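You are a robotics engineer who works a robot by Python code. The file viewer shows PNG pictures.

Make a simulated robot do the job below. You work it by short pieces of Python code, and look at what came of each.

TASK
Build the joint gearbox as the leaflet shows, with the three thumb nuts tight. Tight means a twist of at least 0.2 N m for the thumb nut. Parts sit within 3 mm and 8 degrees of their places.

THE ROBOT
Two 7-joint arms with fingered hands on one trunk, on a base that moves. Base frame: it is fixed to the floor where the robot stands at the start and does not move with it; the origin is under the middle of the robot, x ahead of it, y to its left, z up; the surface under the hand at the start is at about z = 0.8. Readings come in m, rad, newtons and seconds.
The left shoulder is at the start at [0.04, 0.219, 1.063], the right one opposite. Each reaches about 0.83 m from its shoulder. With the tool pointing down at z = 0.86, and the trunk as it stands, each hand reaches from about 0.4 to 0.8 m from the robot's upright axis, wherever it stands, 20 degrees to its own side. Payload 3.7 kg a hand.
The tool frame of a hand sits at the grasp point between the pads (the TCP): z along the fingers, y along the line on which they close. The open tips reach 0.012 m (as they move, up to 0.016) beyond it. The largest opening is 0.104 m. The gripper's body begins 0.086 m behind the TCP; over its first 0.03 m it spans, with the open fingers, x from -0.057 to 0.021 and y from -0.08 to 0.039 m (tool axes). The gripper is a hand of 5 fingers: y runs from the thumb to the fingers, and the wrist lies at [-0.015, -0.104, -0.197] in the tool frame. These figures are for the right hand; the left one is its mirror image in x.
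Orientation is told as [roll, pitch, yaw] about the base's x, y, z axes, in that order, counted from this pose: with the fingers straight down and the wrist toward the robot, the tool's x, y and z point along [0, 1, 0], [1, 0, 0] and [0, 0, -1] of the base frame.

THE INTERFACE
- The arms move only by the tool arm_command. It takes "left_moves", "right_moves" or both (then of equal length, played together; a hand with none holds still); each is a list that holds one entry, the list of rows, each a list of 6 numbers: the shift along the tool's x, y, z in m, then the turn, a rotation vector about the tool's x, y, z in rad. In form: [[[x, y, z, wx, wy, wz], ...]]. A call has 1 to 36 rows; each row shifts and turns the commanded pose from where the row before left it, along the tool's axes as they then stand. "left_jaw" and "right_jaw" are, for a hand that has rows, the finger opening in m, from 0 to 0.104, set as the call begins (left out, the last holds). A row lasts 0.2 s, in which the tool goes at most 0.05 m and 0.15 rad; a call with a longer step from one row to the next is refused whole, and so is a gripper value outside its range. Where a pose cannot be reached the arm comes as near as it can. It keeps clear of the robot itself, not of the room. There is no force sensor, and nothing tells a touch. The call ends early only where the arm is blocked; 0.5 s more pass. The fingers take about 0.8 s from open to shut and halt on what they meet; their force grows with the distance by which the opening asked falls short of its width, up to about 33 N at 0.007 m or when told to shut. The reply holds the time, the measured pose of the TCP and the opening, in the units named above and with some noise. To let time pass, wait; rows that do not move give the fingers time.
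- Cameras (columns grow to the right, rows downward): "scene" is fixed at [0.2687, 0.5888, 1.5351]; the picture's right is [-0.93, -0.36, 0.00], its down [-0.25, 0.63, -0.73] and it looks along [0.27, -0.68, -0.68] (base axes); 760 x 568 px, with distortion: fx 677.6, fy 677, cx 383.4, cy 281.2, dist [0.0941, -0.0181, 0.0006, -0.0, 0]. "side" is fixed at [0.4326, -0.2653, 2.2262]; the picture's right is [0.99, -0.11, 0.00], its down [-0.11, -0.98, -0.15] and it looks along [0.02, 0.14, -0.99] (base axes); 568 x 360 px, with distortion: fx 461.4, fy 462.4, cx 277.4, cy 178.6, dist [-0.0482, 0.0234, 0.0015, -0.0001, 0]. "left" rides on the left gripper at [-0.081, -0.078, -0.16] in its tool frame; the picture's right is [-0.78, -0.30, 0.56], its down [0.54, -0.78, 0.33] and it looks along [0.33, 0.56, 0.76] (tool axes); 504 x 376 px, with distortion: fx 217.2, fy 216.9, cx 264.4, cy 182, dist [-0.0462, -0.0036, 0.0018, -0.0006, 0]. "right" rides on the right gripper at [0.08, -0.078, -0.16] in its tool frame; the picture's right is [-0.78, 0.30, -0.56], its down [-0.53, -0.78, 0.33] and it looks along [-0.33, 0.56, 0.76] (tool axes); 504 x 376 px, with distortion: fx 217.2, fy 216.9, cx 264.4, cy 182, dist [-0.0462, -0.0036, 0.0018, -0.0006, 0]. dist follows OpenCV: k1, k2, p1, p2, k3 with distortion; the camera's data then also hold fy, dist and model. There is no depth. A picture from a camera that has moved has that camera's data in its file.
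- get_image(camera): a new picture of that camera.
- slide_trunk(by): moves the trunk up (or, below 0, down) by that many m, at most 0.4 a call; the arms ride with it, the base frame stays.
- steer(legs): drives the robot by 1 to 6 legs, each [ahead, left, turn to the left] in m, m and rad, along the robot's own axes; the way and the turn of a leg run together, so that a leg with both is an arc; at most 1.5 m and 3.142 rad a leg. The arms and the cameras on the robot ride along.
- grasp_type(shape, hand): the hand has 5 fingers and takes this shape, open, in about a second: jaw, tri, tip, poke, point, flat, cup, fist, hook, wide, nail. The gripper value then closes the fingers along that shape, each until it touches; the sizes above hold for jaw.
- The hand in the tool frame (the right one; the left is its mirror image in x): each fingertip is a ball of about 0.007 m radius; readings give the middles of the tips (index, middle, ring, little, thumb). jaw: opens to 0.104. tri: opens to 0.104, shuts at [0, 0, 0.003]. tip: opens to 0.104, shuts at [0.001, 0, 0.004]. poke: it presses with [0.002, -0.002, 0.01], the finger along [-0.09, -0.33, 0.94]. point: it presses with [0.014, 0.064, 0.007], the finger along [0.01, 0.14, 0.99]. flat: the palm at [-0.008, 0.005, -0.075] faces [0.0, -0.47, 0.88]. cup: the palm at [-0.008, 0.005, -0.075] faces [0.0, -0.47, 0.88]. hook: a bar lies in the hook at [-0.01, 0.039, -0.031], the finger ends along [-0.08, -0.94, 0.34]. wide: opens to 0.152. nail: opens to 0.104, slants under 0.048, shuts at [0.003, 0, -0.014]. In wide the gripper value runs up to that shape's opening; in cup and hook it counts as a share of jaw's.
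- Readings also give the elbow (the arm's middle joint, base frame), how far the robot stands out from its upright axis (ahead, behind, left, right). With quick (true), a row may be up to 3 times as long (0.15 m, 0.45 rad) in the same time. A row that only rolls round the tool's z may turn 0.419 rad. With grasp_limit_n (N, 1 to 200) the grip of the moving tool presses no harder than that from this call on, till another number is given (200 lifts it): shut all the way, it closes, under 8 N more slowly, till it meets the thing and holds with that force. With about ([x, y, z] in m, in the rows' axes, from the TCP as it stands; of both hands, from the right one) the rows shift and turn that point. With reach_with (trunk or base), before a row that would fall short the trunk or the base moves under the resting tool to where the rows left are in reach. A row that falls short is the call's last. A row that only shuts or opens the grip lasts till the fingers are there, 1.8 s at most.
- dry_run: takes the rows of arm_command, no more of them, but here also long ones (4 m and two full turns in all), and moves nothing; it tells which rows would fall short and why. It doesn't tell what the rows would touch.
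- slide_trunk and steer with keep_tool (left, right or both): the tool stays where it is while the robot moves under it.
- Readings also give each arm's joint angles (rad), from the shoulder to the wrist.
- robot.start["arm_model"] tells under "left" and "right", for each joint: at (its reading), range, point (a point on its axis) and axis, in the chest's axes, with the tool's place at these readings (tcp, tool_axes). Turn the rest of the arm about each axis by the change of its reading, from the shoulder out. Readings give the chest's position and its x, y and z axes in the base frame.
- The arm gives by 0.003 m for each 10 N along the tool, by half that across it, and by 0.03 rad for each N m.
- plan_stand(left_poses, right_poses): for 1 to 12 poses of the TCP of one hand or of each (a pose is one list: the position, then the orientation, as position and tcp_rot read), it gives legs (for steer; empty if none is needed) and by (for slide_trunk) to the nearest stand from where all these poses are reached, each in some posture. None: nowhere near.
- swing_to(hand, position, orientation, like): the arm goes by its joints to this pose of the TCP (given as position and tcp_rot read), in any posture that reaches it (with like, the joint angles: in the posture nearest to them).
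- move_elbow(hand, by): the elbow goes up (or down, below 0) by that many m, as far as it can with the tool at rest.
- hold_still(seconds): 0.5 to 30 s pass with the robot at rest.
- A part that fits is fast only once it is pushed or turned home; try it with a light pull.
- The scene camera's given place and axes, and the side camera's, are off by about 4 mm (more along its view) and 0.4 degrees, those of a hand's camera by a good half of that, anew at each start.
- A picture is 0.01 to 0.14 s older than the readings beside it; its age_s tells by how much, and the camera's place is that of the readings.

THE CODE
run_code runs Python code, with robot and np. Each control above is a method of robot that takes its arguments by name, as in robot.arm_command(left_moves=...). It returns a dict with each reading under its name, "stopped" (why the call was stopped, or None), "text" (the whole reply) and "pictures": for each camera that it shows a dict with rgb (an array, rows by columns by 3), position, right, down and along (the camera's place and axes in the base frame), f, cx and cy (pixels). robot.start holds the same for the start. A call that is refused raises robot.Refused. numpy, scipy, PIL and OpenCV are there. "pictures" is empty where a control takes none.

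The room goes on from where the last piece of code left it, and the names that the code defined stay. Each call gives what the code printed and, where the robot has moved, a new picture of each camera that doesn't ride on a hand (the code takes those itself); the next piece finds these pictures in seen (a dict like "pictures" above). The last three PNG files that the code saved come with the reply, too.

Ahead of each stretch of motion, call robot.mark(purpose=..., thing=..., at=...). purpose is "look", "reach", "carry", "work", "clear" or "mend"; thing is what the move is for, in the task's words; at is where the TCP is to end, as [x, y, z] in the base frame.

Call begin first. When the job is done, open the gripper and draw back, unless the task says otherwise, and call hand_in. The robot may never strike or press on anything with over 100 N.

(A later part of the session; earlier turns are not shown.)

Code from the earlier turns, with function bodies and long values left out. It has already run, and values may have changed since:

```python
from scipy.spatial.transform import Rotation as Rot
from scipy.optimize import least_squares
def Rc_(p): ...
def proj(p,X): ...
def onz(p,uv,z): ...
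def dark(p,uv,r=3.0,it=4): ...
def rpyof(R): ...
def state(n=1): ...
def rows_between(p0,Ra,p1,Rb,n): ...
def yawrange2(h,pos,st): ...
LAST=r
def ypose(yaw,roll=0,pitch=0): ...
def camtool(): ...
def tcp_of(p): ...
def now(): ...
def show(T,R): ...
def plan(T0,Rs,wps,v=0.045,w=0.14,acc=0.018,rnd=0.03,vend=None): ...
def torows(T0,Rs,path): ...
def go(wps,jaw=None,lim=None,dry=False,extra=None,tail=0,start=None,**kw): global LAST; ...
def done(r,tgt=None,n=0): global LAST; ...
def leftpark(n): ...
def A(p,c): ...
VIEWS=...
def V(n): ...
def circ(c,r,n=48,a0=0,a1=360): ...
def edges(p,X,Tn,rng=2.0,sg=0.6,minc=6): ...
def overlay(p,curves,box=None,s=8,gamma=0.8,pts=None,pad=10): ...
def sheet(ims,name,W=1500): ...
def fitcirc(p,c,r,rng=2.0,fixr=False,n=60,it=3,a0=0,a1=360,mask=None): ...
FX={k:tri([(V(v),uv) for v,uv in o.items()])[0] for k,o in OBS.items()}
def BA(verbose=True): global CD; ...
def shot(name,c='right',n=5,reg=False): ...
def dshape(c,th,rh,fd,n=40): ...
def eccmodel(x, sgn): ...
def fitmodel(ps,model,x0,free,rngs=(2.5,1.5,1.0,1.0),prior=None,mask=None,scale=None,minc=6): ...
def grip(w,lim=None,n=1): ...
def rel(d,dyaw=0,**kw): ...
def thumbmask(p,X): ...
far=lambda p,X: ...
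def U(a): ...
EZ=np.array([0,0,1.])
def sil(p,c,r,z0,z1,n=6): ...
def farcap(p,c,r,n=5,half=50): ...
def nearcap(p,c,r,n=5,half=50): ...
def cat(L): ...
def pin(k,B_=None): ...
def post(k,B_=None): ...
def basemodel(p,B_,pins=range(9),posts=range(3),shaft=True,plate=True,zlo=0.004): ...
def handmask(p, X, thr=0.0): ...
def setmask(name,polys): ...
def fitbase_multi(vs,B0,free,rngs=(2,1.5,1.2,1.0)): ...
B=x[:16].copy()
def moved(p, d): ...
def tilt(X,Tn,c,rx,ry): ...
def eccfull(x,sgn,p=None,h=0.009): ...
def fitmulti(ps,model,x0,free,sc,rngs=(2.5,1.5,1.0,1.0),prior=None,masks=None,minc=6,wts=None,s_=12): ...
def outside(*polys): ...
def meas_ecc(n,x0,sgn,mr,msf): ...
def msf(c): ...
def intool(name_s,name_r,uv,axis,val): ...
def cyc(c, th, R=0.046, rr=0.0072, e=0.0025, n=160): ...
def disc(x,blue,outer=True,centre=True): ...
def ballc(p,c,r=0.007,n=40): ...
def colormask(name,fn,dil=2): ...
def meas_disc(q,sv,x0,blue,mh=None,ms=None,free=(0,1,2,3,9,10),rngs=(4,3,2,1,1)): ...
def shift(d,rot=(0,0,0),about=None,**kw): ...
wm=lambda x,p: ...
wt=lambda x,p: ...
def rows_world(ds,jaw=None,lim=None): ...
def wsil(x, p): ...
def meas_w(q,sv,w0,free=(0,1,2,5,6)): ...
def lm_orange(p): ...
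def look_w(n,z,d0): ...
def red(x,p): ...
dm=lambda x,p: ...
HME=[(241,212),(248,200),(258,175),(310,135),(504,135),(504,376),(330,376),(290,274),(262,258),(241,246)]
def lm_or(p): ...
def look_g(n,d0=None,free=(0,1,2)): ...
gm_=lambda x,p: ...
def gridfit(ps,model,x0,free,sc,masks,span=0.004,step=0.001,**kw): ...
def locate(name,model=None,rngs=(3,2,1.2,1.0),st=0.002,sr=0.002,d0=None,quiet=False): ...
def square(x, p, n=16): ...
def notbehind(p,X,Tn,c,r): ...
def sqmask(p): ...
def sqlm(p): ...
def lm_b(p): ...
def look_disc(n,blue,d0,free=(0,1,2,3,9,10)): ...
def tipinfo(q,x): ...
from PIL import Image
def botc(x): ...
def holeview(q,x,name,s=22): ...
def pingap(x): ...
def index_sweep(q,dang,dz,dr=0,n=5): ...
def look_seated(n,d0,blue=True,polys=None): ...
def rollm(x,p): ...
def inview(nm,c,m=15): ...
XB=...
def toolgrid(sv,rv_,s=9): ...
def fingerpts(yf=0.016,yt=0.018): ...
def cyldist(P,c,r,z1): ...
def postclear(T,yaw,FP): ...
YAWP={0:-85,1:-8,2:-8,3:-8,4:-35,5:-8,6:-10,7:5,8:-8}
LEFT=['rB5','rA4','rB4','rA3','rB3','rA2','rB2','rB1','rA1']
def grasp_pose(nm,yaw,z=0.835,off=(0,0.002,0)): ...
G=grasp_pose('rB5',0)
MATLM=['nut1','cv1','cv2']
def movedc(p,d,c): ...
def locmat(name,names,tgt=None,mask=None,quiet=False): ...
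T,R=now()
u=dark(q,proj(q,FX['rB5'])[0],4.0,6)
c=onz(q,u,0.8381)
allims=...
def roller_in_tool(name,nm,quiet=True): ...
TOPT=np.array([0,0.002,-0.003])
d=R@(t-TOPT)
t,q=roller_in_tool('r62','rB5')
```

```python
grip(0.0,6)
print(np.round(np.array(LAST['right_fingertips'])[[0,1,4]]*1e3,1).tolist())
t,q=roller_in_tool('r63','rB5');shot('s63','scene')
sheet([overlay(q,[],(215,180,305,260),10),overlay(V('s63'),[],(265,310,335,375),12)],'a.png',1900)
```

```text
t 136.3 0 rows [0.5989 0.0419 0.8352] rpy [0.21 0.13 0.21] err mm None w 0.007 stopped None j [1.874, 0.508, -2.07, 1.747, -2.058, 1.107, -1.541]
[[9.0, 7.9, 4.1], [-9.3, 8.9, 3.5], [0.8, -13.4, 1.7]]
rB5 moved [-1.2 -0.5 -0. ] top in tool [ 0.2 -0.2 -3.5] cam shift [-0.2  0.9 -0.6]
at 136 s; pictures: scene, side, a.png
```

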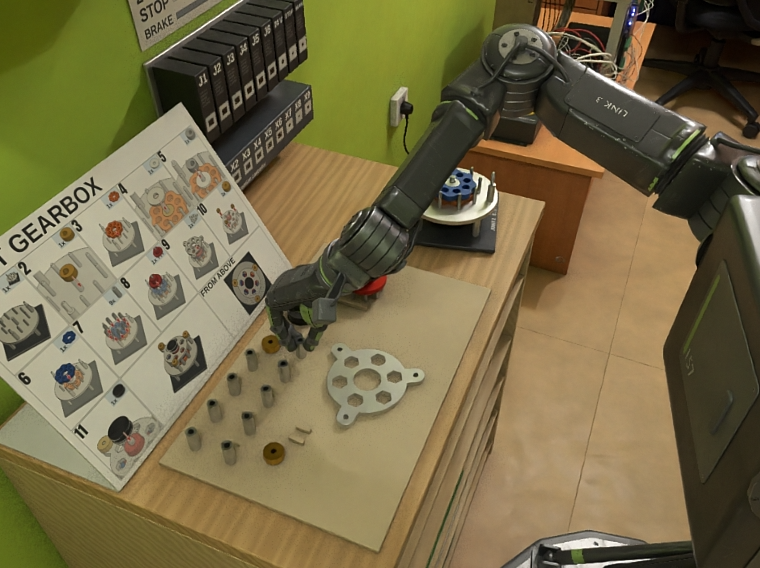

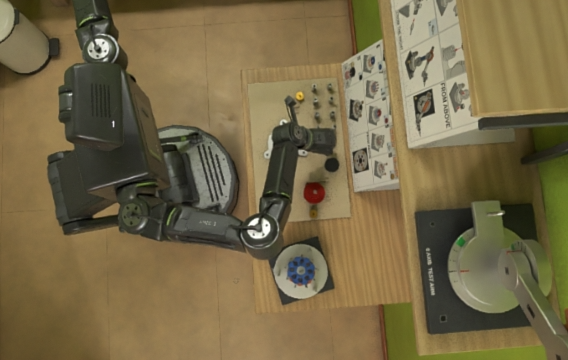

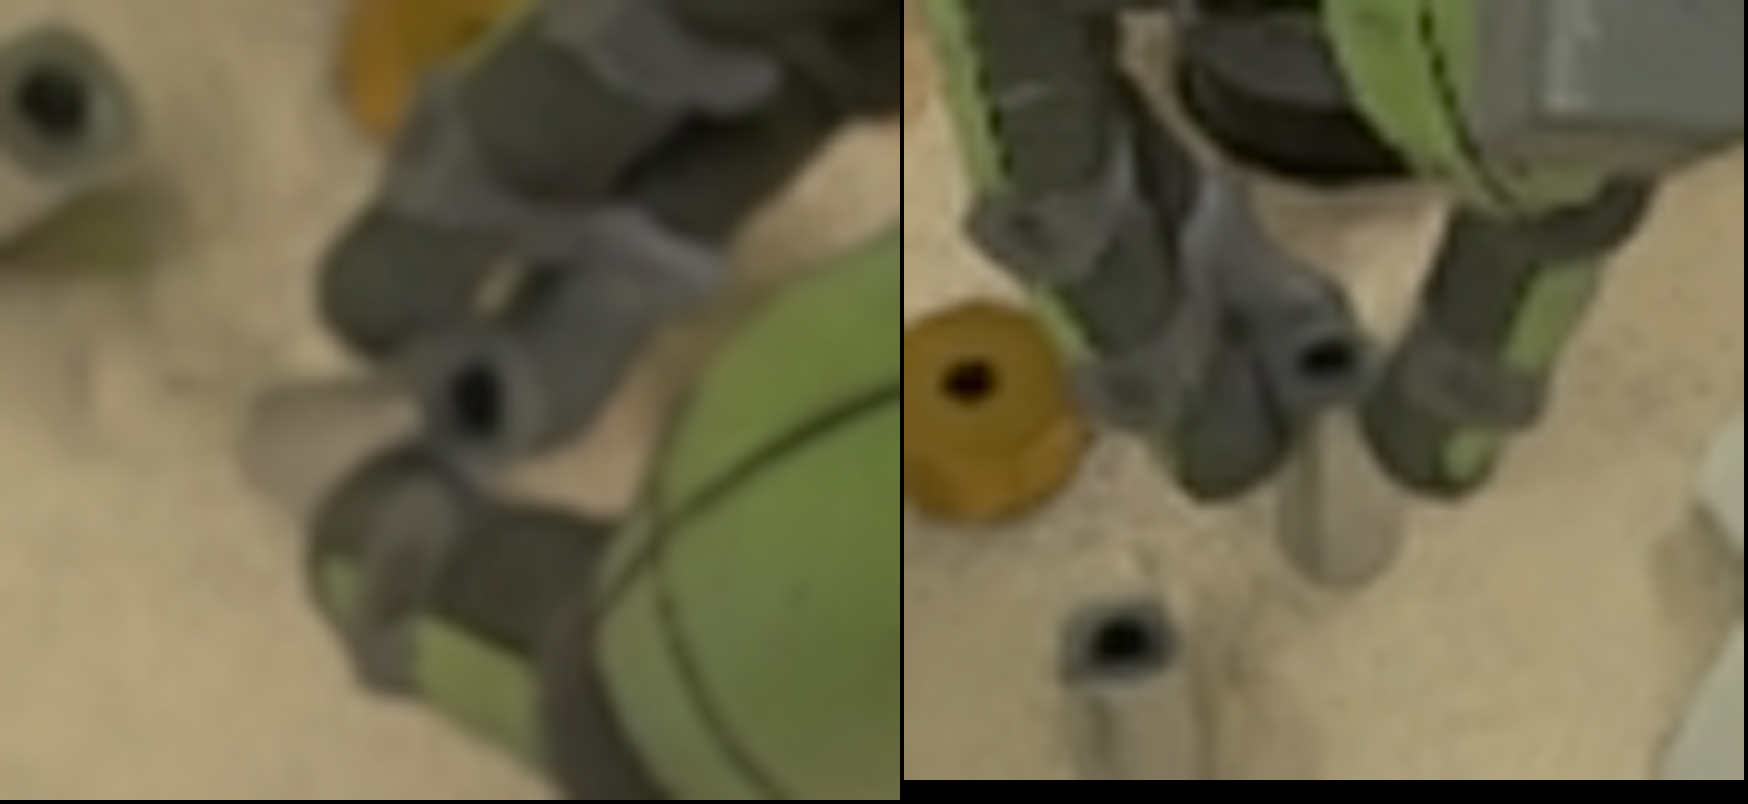

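```python
RL=0.0325
def axm(top,bot,p,r=0.007,rh=0.0029,n=8,f0=0.45):
    a=(top-bot);L=np.linalg.norm(a);a=a/L
    d=bot-p['position'];w=np.cross(a,d);w/=np.linalg.norm(w);nn=np.cross(a,w);nn*=np.sign(-nn@d)   # nn: toward the camera
    S=bot+np.linspace(0.002,L*(1-f0),n)[:,None]*a
    t=np.radians(np.linspace(-75,75,15));arc=bot+r*(np.cos(t)[:,None]*nn+np.sin(t)[:,None]*w);ta=-np.sin(t)[:,None]*nn+np.cos(t)[:,None]*w
    t=np.radians(np.arange(0,360,30));h=top+rh*(np.cos(t)[:,None]*nn+np.sin(t)[:,None]*w);th=-np.sin(t)[:,None]*nn+np.cos(t)[:,None]*w
    return np.vstack([S+r*w,S-r*w,arc,h]),np.vstack([np.tile(a,(2*n,1)),ta,th])
def rolh(x,p):
    bot=x[:3];top=bot+np.array([x[3],x[4],np.sqrt(RL**2-x[3]**2-x[4]**2)]);return axm(top,bot,p)
THM=[(244,240),(246,229),(252,223),(260,222),(265,229),(280,230),(280,260),(250,260)];IDX=[(245,209),(249,216),(256,218),(260,212),(262,195),(250,195)]
mroll=outside(THM,IDX)
T,R=now();x0=np.r_[FX['rB5'][:2],0.8056,-0.0012,-0.0005]
xx,m,ims=fitmulti([q],rolh,x0,(0,1,3,4),[1e-3]*5,rngs=(1.5,1,1),masks=[mroll],minc=3,s_=14)
BOTT=R.T@(xx[:3]-T-q['d'][:3]);print('bottom moved',np.round((xx[:3]-x0[:3])*1e3,2),'lean',np.round(xx[3:]*1e3,2),'in tool',np.round(BOTT*1e3,2))
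def hover_pose(k,bt,h=0.004,bias=(0,0,0)):
    return pin(k)+EZ*(B[7]+h)-ypose(YAWP[k])@bt-np.array(bias)
def carry_path(k,H):
    T,R=now();y0=np.degrees(rpyof(R)[2]);y=YAWP[k]
    return [(T+[0,0,0.075],R),(np.r_[H[:2]+[0.012,0.075],0.958],y+(y0-y)*0.15),(np.r_[H[:2],0.958],y),(H,y)]
H=hover_pose(5,BOTT,0.005,(0.0005,0,-0.001))
robot.mark(purpose='carry',thing='roller',at=[float(v) for v in H-[0,0,0.018]])
go(carry_path(5,H),vend=0.006,acc=0.015,rnd=0.025);LEFT.remove('rB5')
shot('r64');shot('s64','scene')
sheet(ims+[overlay(V('r64'),[],(170,130,320,300),6),overlay(V('s64'),[],(420,150,500,215),12)],'a.png',1900)
```

```text
bottom moved [-0.13  0.06  0.  ] lean [-1.   -0.71] in tool [ 0.65  1.   28.97]
t 139.8 13 rows [ 0.47   -0.298   0.9236] rpy [-0.18 -0.16 -7.8 ] err mm [-1.2  0.4  2.1] w 0.006 stopped None j [2.381, 1.766, -2.065, 2.232, -1.962, 1.442, -2.365]
at 140 s; pictures: scene, side, a.png
```

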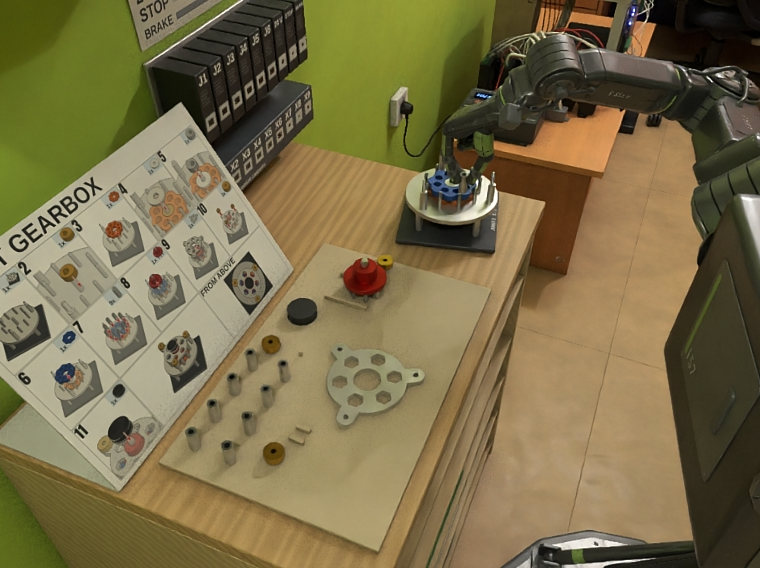

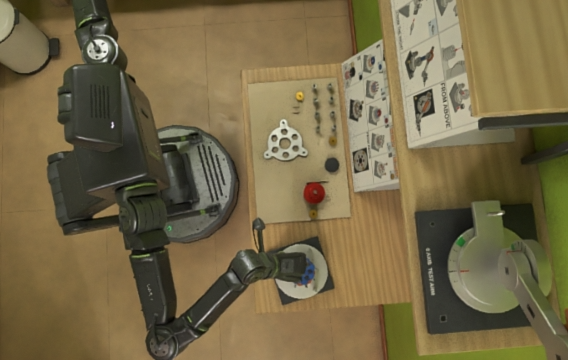

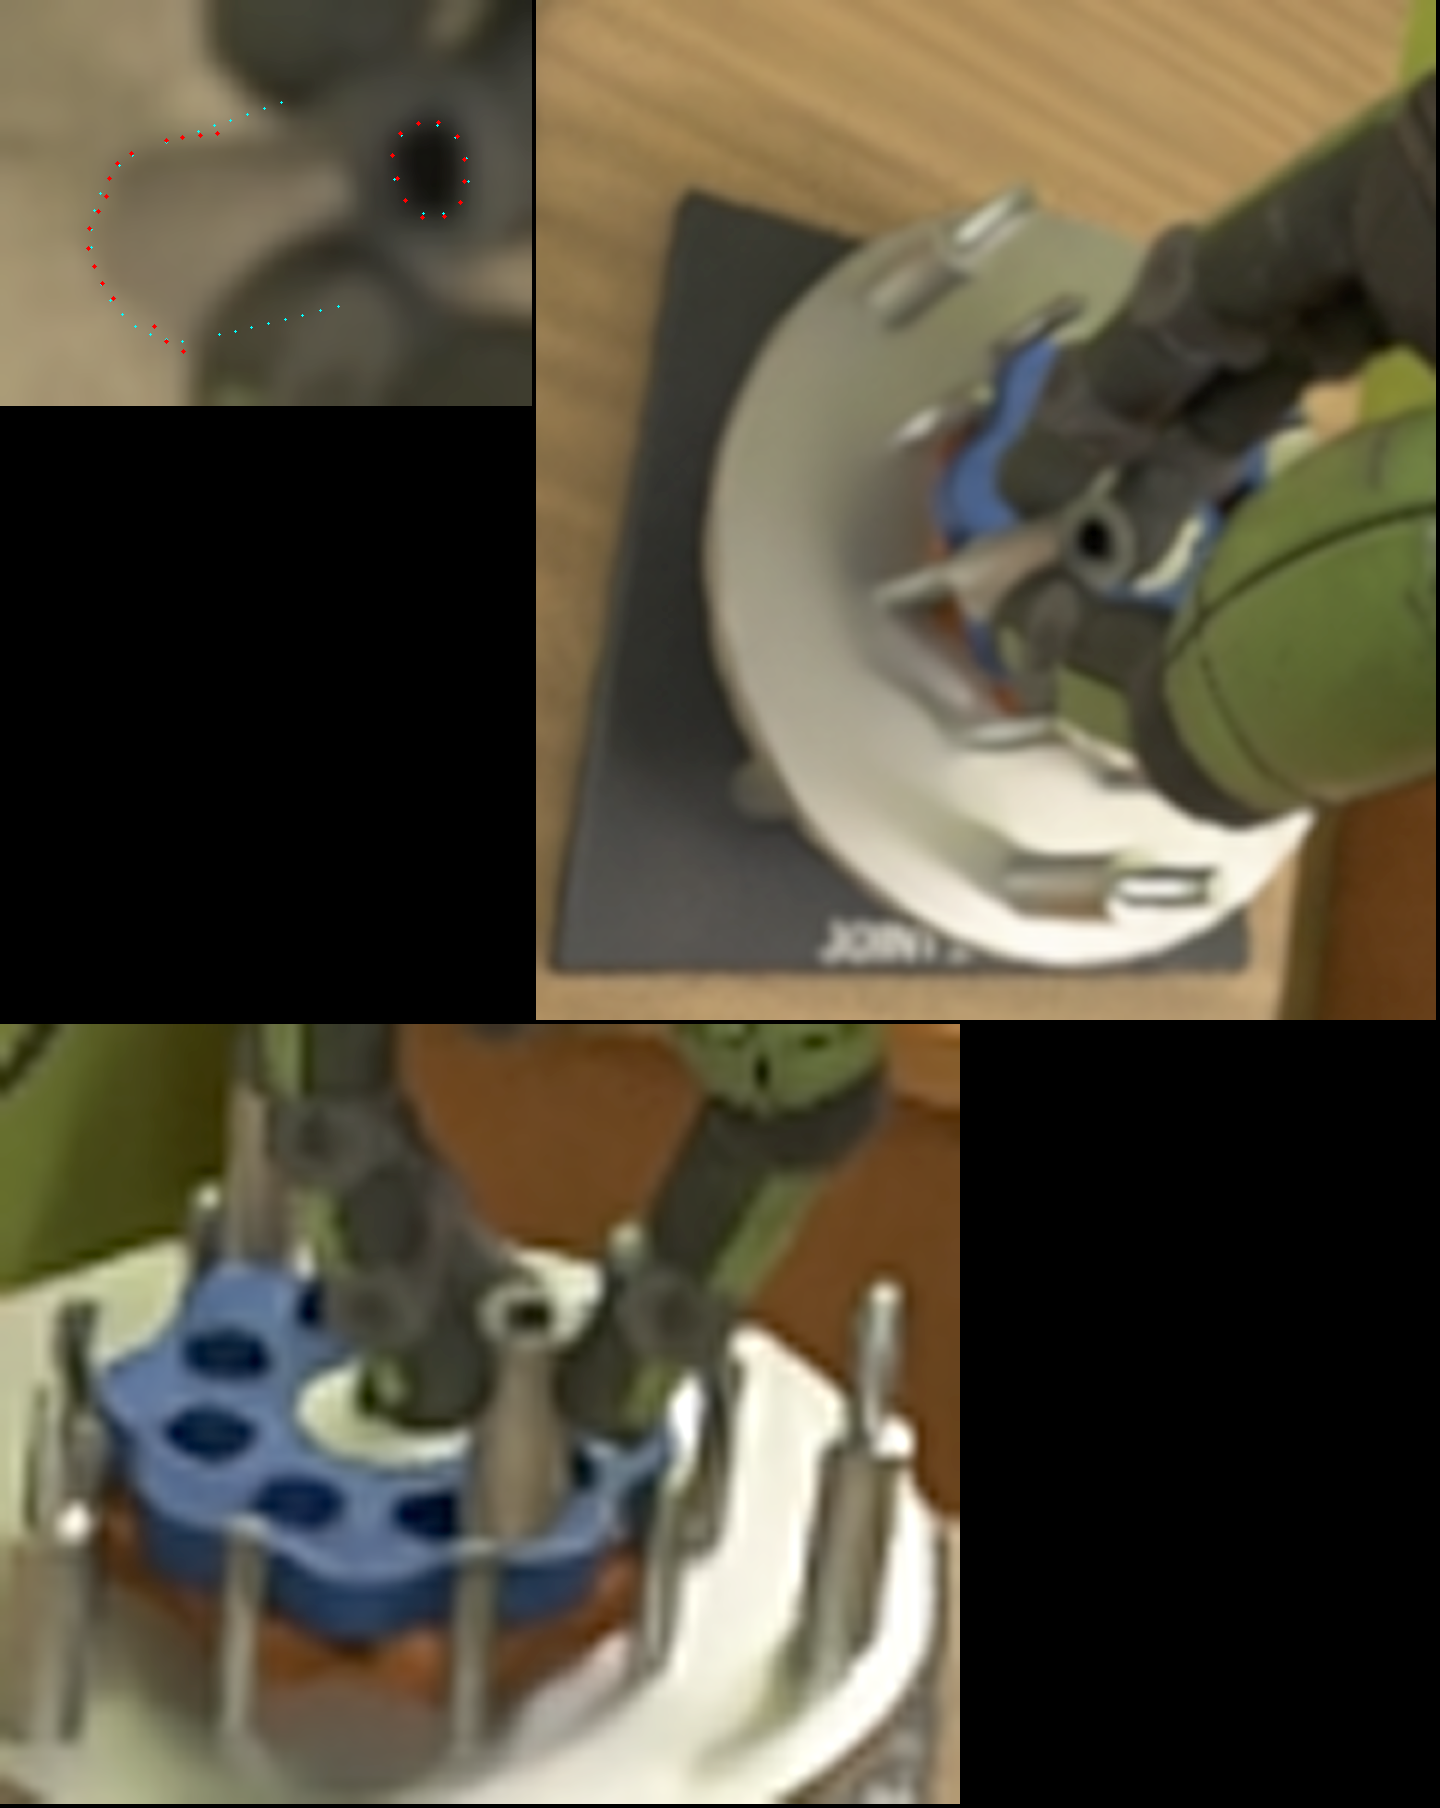

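```python
DONE=[]
HR=[(233,226),(240,216),(244,205),(250,190),(268,168),(310,135),(504,135),(504,376),(330,376),(290,272),(272,260),(255,252),(243,238),(235,234)]
def lm_r(p,skip=()):
    L=[basemodel(p,B,pins=[k for k in range(9) if k not in DONE and k not in skip],shaft=False,zlo=0.012),sqlm(p)]
    X,Tn=disc(XB,True);L.append((X,Tn))
    X,Tn=cat(L)
    # drop points hidden behind the disc stack (only pins / far plate rim)
    return X,Tn
def scmask(sv,T,R):
    # finger tips as seen by the scene camera
    polys=[]
    for t,r in [((0.009,0.009,0.004),0.0085),((0,-0.0135,0.003),0.0095)]:
        polys.append(proj(sv,ballc(T+R@np.array(t),r,12)))
    return outside(*polys)
def look_roller(n,k,bt,d0,lean=None,quiet=False,pic='a.png'):
    shot('r'+n);shot('s'+n,'scene');setmask('r'+n,[HR]);q=locate('r'+n,lm_r,rngs=(4,3,2,1.2,1),d0=d0,quiet=quiet);sv=V('s'+n)
    T,R=tcp_of(VIEWS['r'+n][0]);Tt=T+q['d'][:3]
    top=Tt+R@np.array([0.0002,-0.0002,bt[2]-RL]);bot=Tt+R@bt
    uh=dark(q,proj(q,top)[0],3.8,6);us=dark(sv,proj(sv,top)[0],2.2,6)
    s=least_squares(lambda c:np.r_[(proj(q,c)[0]-uh)/0.15,(proj(sv,c)[0]-us)/0.15],top,x_scale=1e-3);tops=s.x
    x0=np.r_[bot,(top-bot)[:2]]
    xx,m,ims=fitmulti([q,sv],rolh,x0,(0,1,2,3,4),[1e-3]*5,rngs=(1.5,1,1),masks=[mroll,scmask(sv,Tt,R)],minc=5,s_=14,prior={2:(bot[2],0.0004)})
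    P=pin(k)+EZ*B[7]
    f=lambda v:np.round(v*1e3,2)
    print('top stereo in tool',f(R.T@(tops-Tt)),'res',np.round(s.fun*0.15,2),'| top off pin',f(tops-P-EZ*RL))
    print('rigid: bottom off pin',f(bot-P),'| fit:',f(xx[:3]-P),'lean',f(xx[3:]),'in tool',f(R.T@(xx[:3]-Tt)),'med',round(m,2))
    pm=lambda p:basemodel(p,B,pins=[k],posts=[],shaft=False,plate=False)[0]
    uv=proj(q,P)[0].astype(int);u2=proj(sv,P)[0].astype(int)
    ims+=[overlay(q,[pm(q),rolh(xx,q)[0]],(uv[0]-22,uv[1]-20,uv[0]+32,uv[1]+18),12),overlay(sv,[pm(sv),rolh(xx,sv)[0]],(u2[0]-14,u2[1]-26,u2[0]+14,u2[1]+18),14),q['fitimg'](3)]
    if pic: sheet(ims,pic,1900)
    return xx,q,P,bot
xx,q,P,bot=look_roller('64',5,BOTT,np.zeros(3))
```

```text
r64 shift mm [ 0.37 -0.46 -1.85] turn deg [ 0.07 -0.    0.04] med 0.21 n 190
Traceback (most recent call last):
  File "code109", line 32, in <module>
    xx,q,P,bot=look_roller('64',5,BOTT,np.zeros(3))
               ~~~~~~~~~~~^^^^^^^^^^^^^^^^^^^^^^^^^
  File "code109", line 22, in look_roller
    xx,m,ims=fitmulti([q,sv],rolh,x0,(0,1,2,3,4),[1e-3]*5,rngs=(1.5,1,1),masks=[mroll,scmask(sv,Tt,R)],minc=5,s_=14,prior={2:(bot[2],0.0004)})
                                                                                      ~~~~~~^^^^^^^^^
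  File "code109", line 13, in scmask
    polys.append(proj(sv,ballc(T+R@np.array(t),r,12)))
                         ~~~~~^^^^^^^^^^^^^^^^^^^^^^
  File "code40", line 3, in ballc
    d=c-p['position'];d/=np.linalg.norm(d);a=np.cross(d,EZ);a/=np.linalg.norm(a);b=np.cross(d,a);t=np.linspace(0,2*np.pi,n,endpoint=False)
        ~^^^^^^^^^^^^
IndexError: only integers, slices (`:`), ellipsis (`...`), numpy.newaxis (`None`) and integer or boolean arrays are valid indices
at 140 s; pictures: none, as the robot has not moved
```

```python
def scmask(sv,T,R):
    polys=[]
    for t,r in [((0.009,0.009,0.004),0.0085),((0,-0.0135,0.003),0.0095)]:
        polys.append(proj(sv,ballc(sv,T+R@np.array(t),r,12)))
    return outside(*polys)
xx,q,P,bot=look_roller('64',5,BOTT,np.zeros(3))
```

```text
r64 shift mm [ 0.37 -0.46 -1.88] turn deg [ 0.07 -0.    0.04] med 0.2 n 191
top stereo in tool [ 0.8  -0.91 -5.45] res [-0.05  0.08 -0.14 -0.11] | top off pin [-3.24  0.35  8.13]
rigid: bottom off pin [-1.28 -0.18  6.22] | fit: [-3.13 -0.87  7.72] lean [0.12 0.82] in tool [-0.3  -0.74 27.47] med 0.13
at 140 s; pictures: a.png
```

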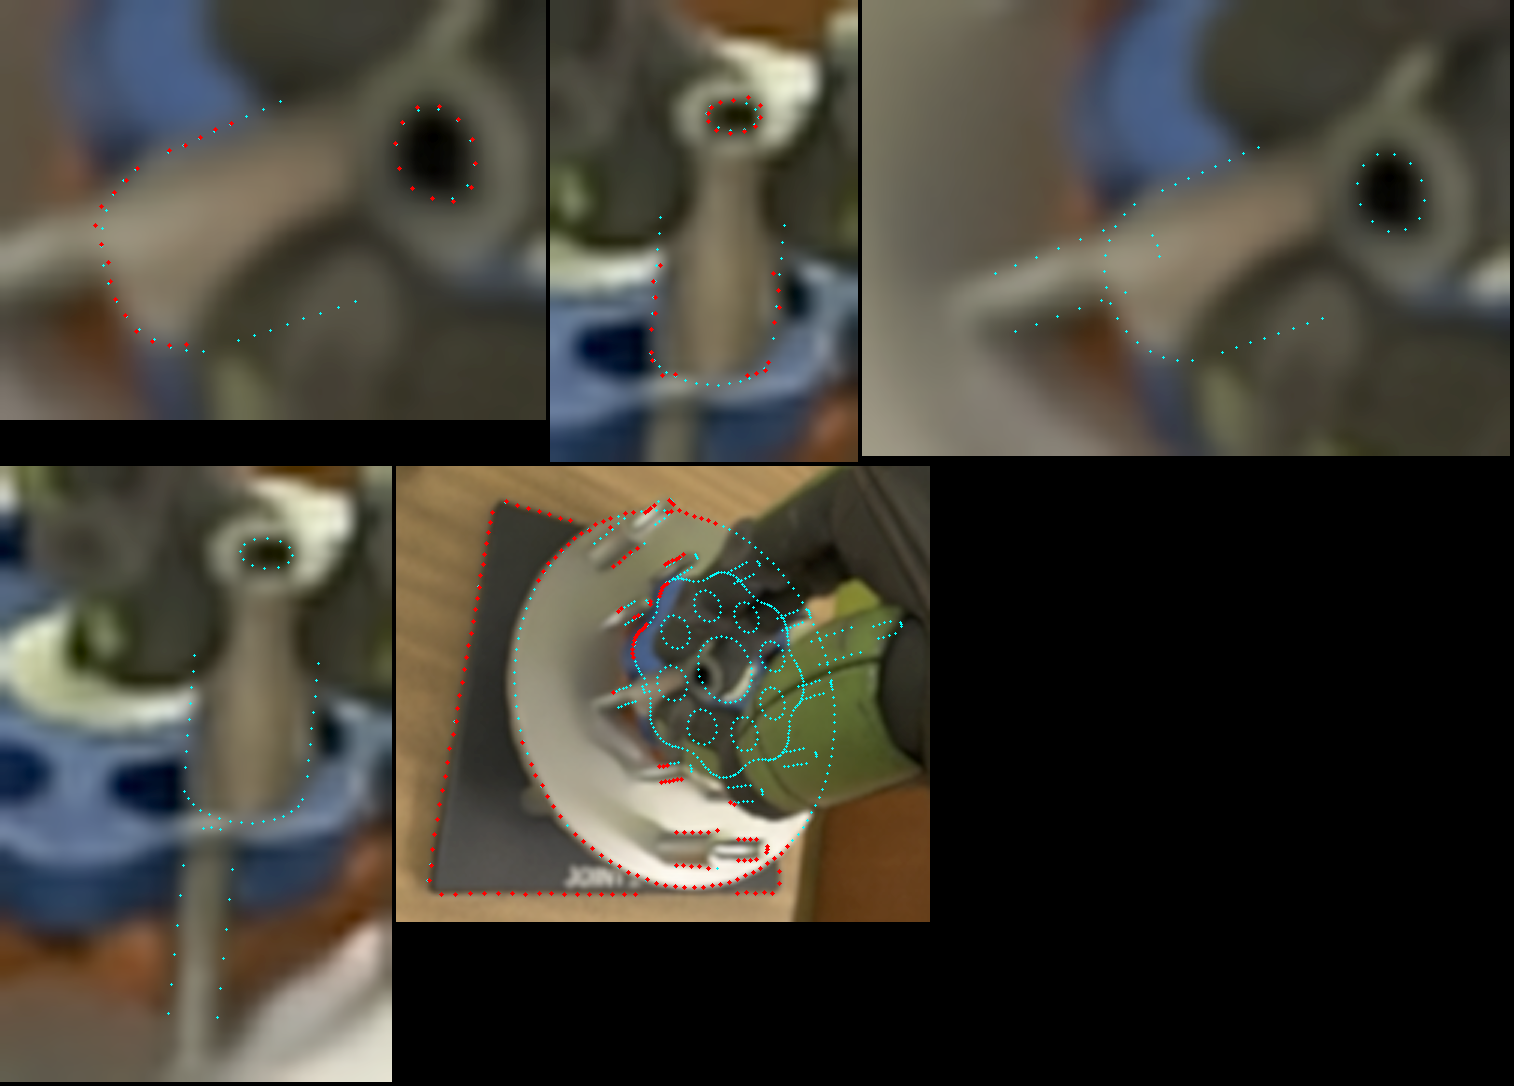

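```python
T,R=now();BOTT=R.T@(P+np.array([-0.00285,-0.00125,0.0069])-T-q['d'][:3]);print(BOTT)
rows_world([(0.0018,0.0008,-0.0025),(0.0009,0.0004,-0.0015)])
xx,q,P,bot=look_roller('65',5,BOTT,q['d'])
```

```text
[-0.0006 -0.0004  0.0283]
t 140.5 2 rows [ 0.4744 -0.2978  0.9183] rpy [-0.17 -0.12 -7.79] err mm [ 1.7 -1.1 -1.3] w 0.006 stopped None j [2.37, 1.759, -2.075, 2.229, -1.972, 1.424, -2.354]
r65 shift mm [-1.29  0.43 -0.88] turn deg [ 0.04 -0.04  0.01] med 0.21 n 175
top stereo in tool [ 0.24 -0.26 -4.29] res [-0.02  0.04 -0.07 -0.05] | top off pin [0.06 0.74 2.7 ]
rigid: bottom off pin [-0.14 -0.2   2.62] | fit: [ 0.19 -0.1   3.15] lean [-0.3   1.01] in tool [-0.48 -0.09 27.76] med 0.14
at 141 s; pictures: scene, side, a.png
```

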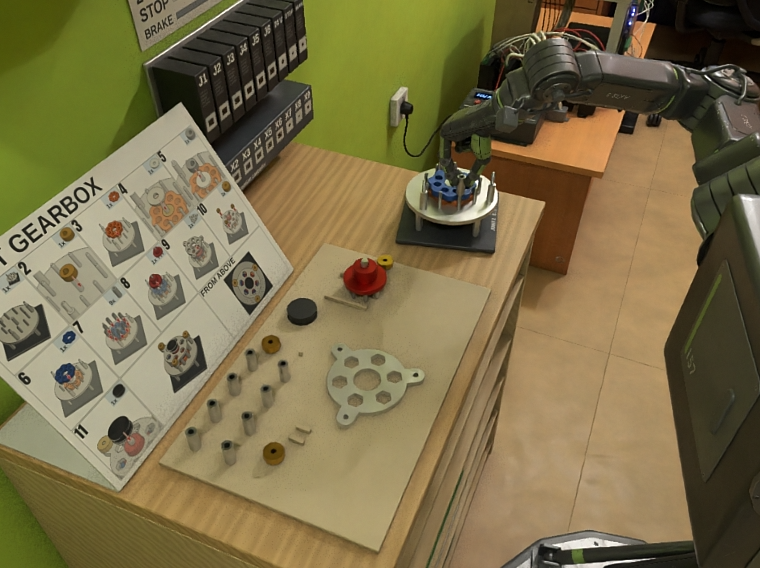

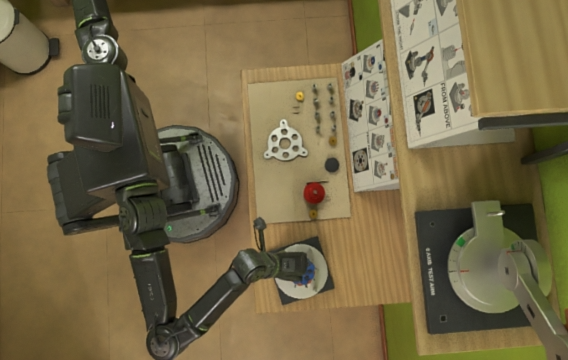

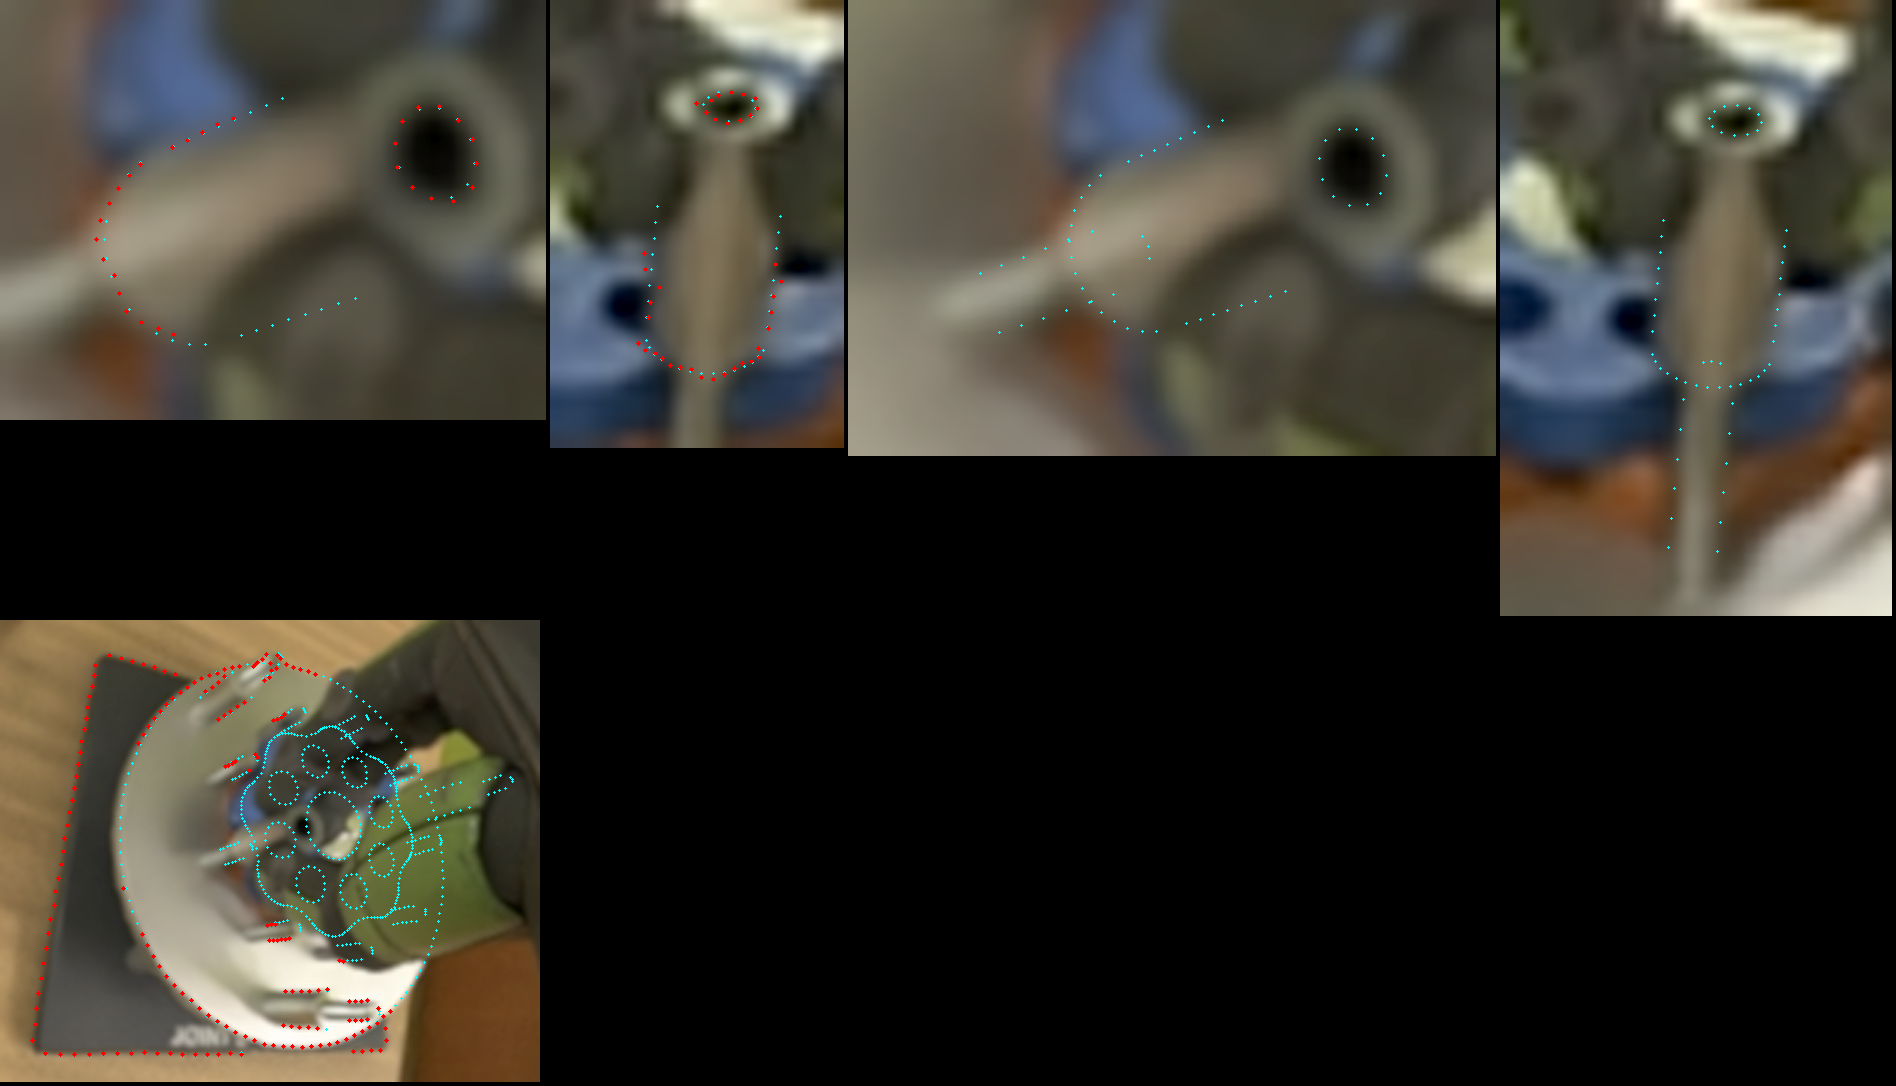

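```python
T,R=now();BOTT=R.T@(xx[:3]-T-q['d'][:3])
rows_world([(0,0,-0.002),(0,0,-0.002),(0,0,-0.002),(0,-0.0001,-0.002)])
xx,q,P,bot=look_roller('66',5,BOTT,q['d'])
```

```text
t 141.6 4 rows [ 0.4731 -0.2971  0.9109] rpy [-0.11 -0.19 -7.86] err mm [-1.4  0.9  0.6] w 0.006 stopped None j [2.354, 1.759, -2.089, 2.232, -1.988, 1.403, -2.344]
r66 shift mm [ 0.8   0.96 -0.78] turn deg [ 0.04 -0.    0.03] med 0.16 n 152
top stereo in tool [-0.03  0.04 -3.82] res [ 0. -0.  0.  0.] | top off pin [ 1.04  1.73 -5.06]
rigid: bottom off pin [ 0.94  1.23 -4.14] | fit: [ 0.05 -0.75 -3.99] lean [0.59 2.83] in tool [-2.57 -0.71 27.61] med 0.17
at 142 s; pictures: scene, side, a.png
```

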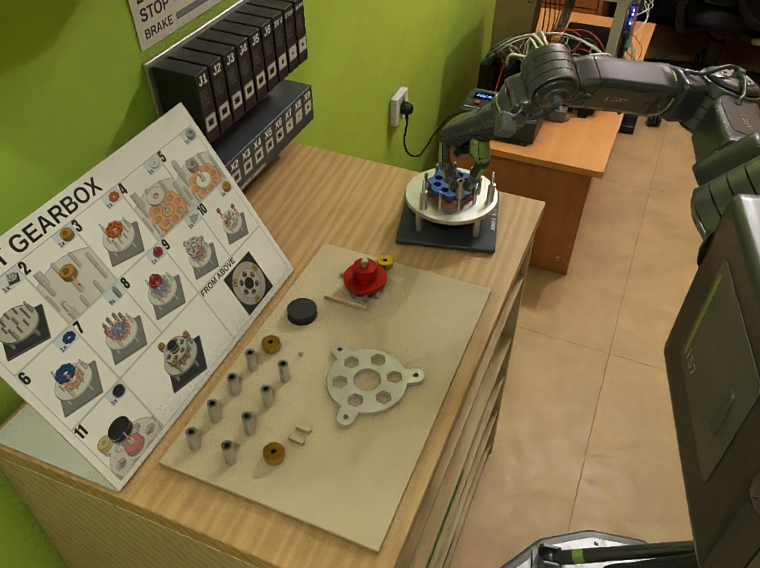

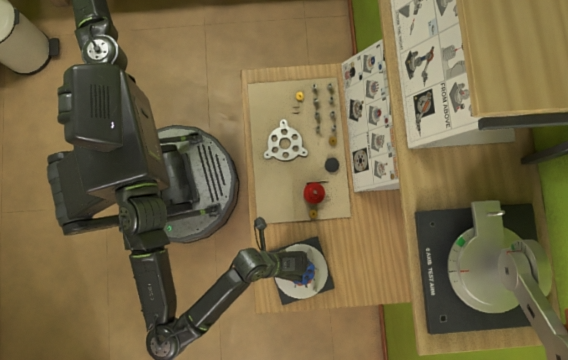

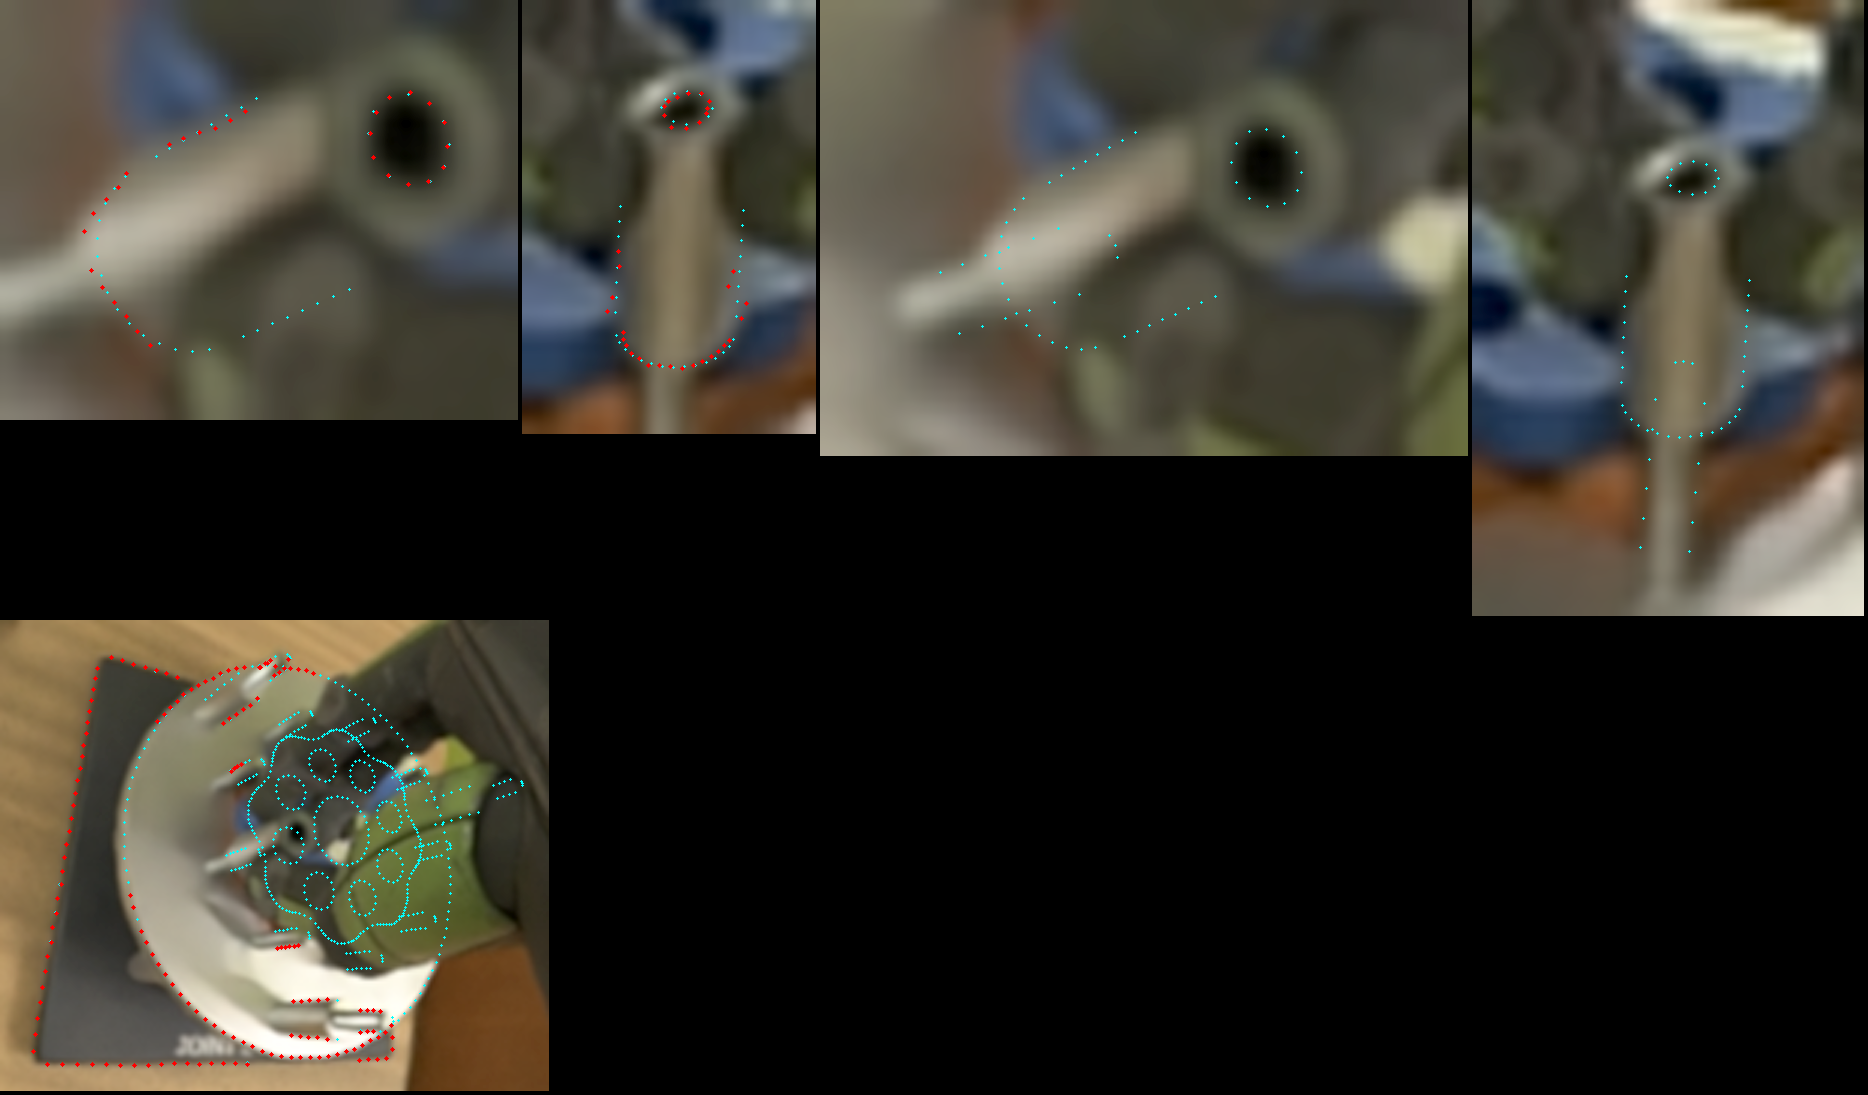

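```python
rows_world([(-0.0005,-0.0010,-0.002),(-0.0003,-0.0006,-0.003),(0,0,-0.003),(0,0,-0.002)])
shot('r67');shot('s67','scene')
robot.mark(purpose='clear',thing='roller',at=[0.473,-0.298,0.925])
rows_world([(0,0,0),(0,0,0.001),(0,0,0.005)],jaw=0.024)
shot('r68');shot('s68','scene')
sheet([overlay(V('r67'),[],(200,180,300,270),8),overlay(V('s67'),[],(430,160,500,215),12),overlay(V('r68'),[],(200,180,300,270),8),overlay(V('s68'),[],(430,160,500,215),12)],'a.png',1900)
```

```text
t 142.7 4 rows [ 0.4737 -0.2974  0.9011] rpy [-0.22 -0.25 -7.92] err mm [1.4 1.3 0.1] w 0.006 stopped None j [2.334, 1.775, -2.1, 2.234, -2.011, 1.375, -2.346]
t 144.4 3 rows [ 0.4715 -0.2989  0.9074] rpy [-0.15 -0.17 -7.87] err mm [-2.1 -1.5  0.4] w 0.025 stopped None j [2.339, 1.772, -2.082, 2.234, -1.997, 1.393, -2.349]
at 144 s; pictures: scene, side, a.png
```

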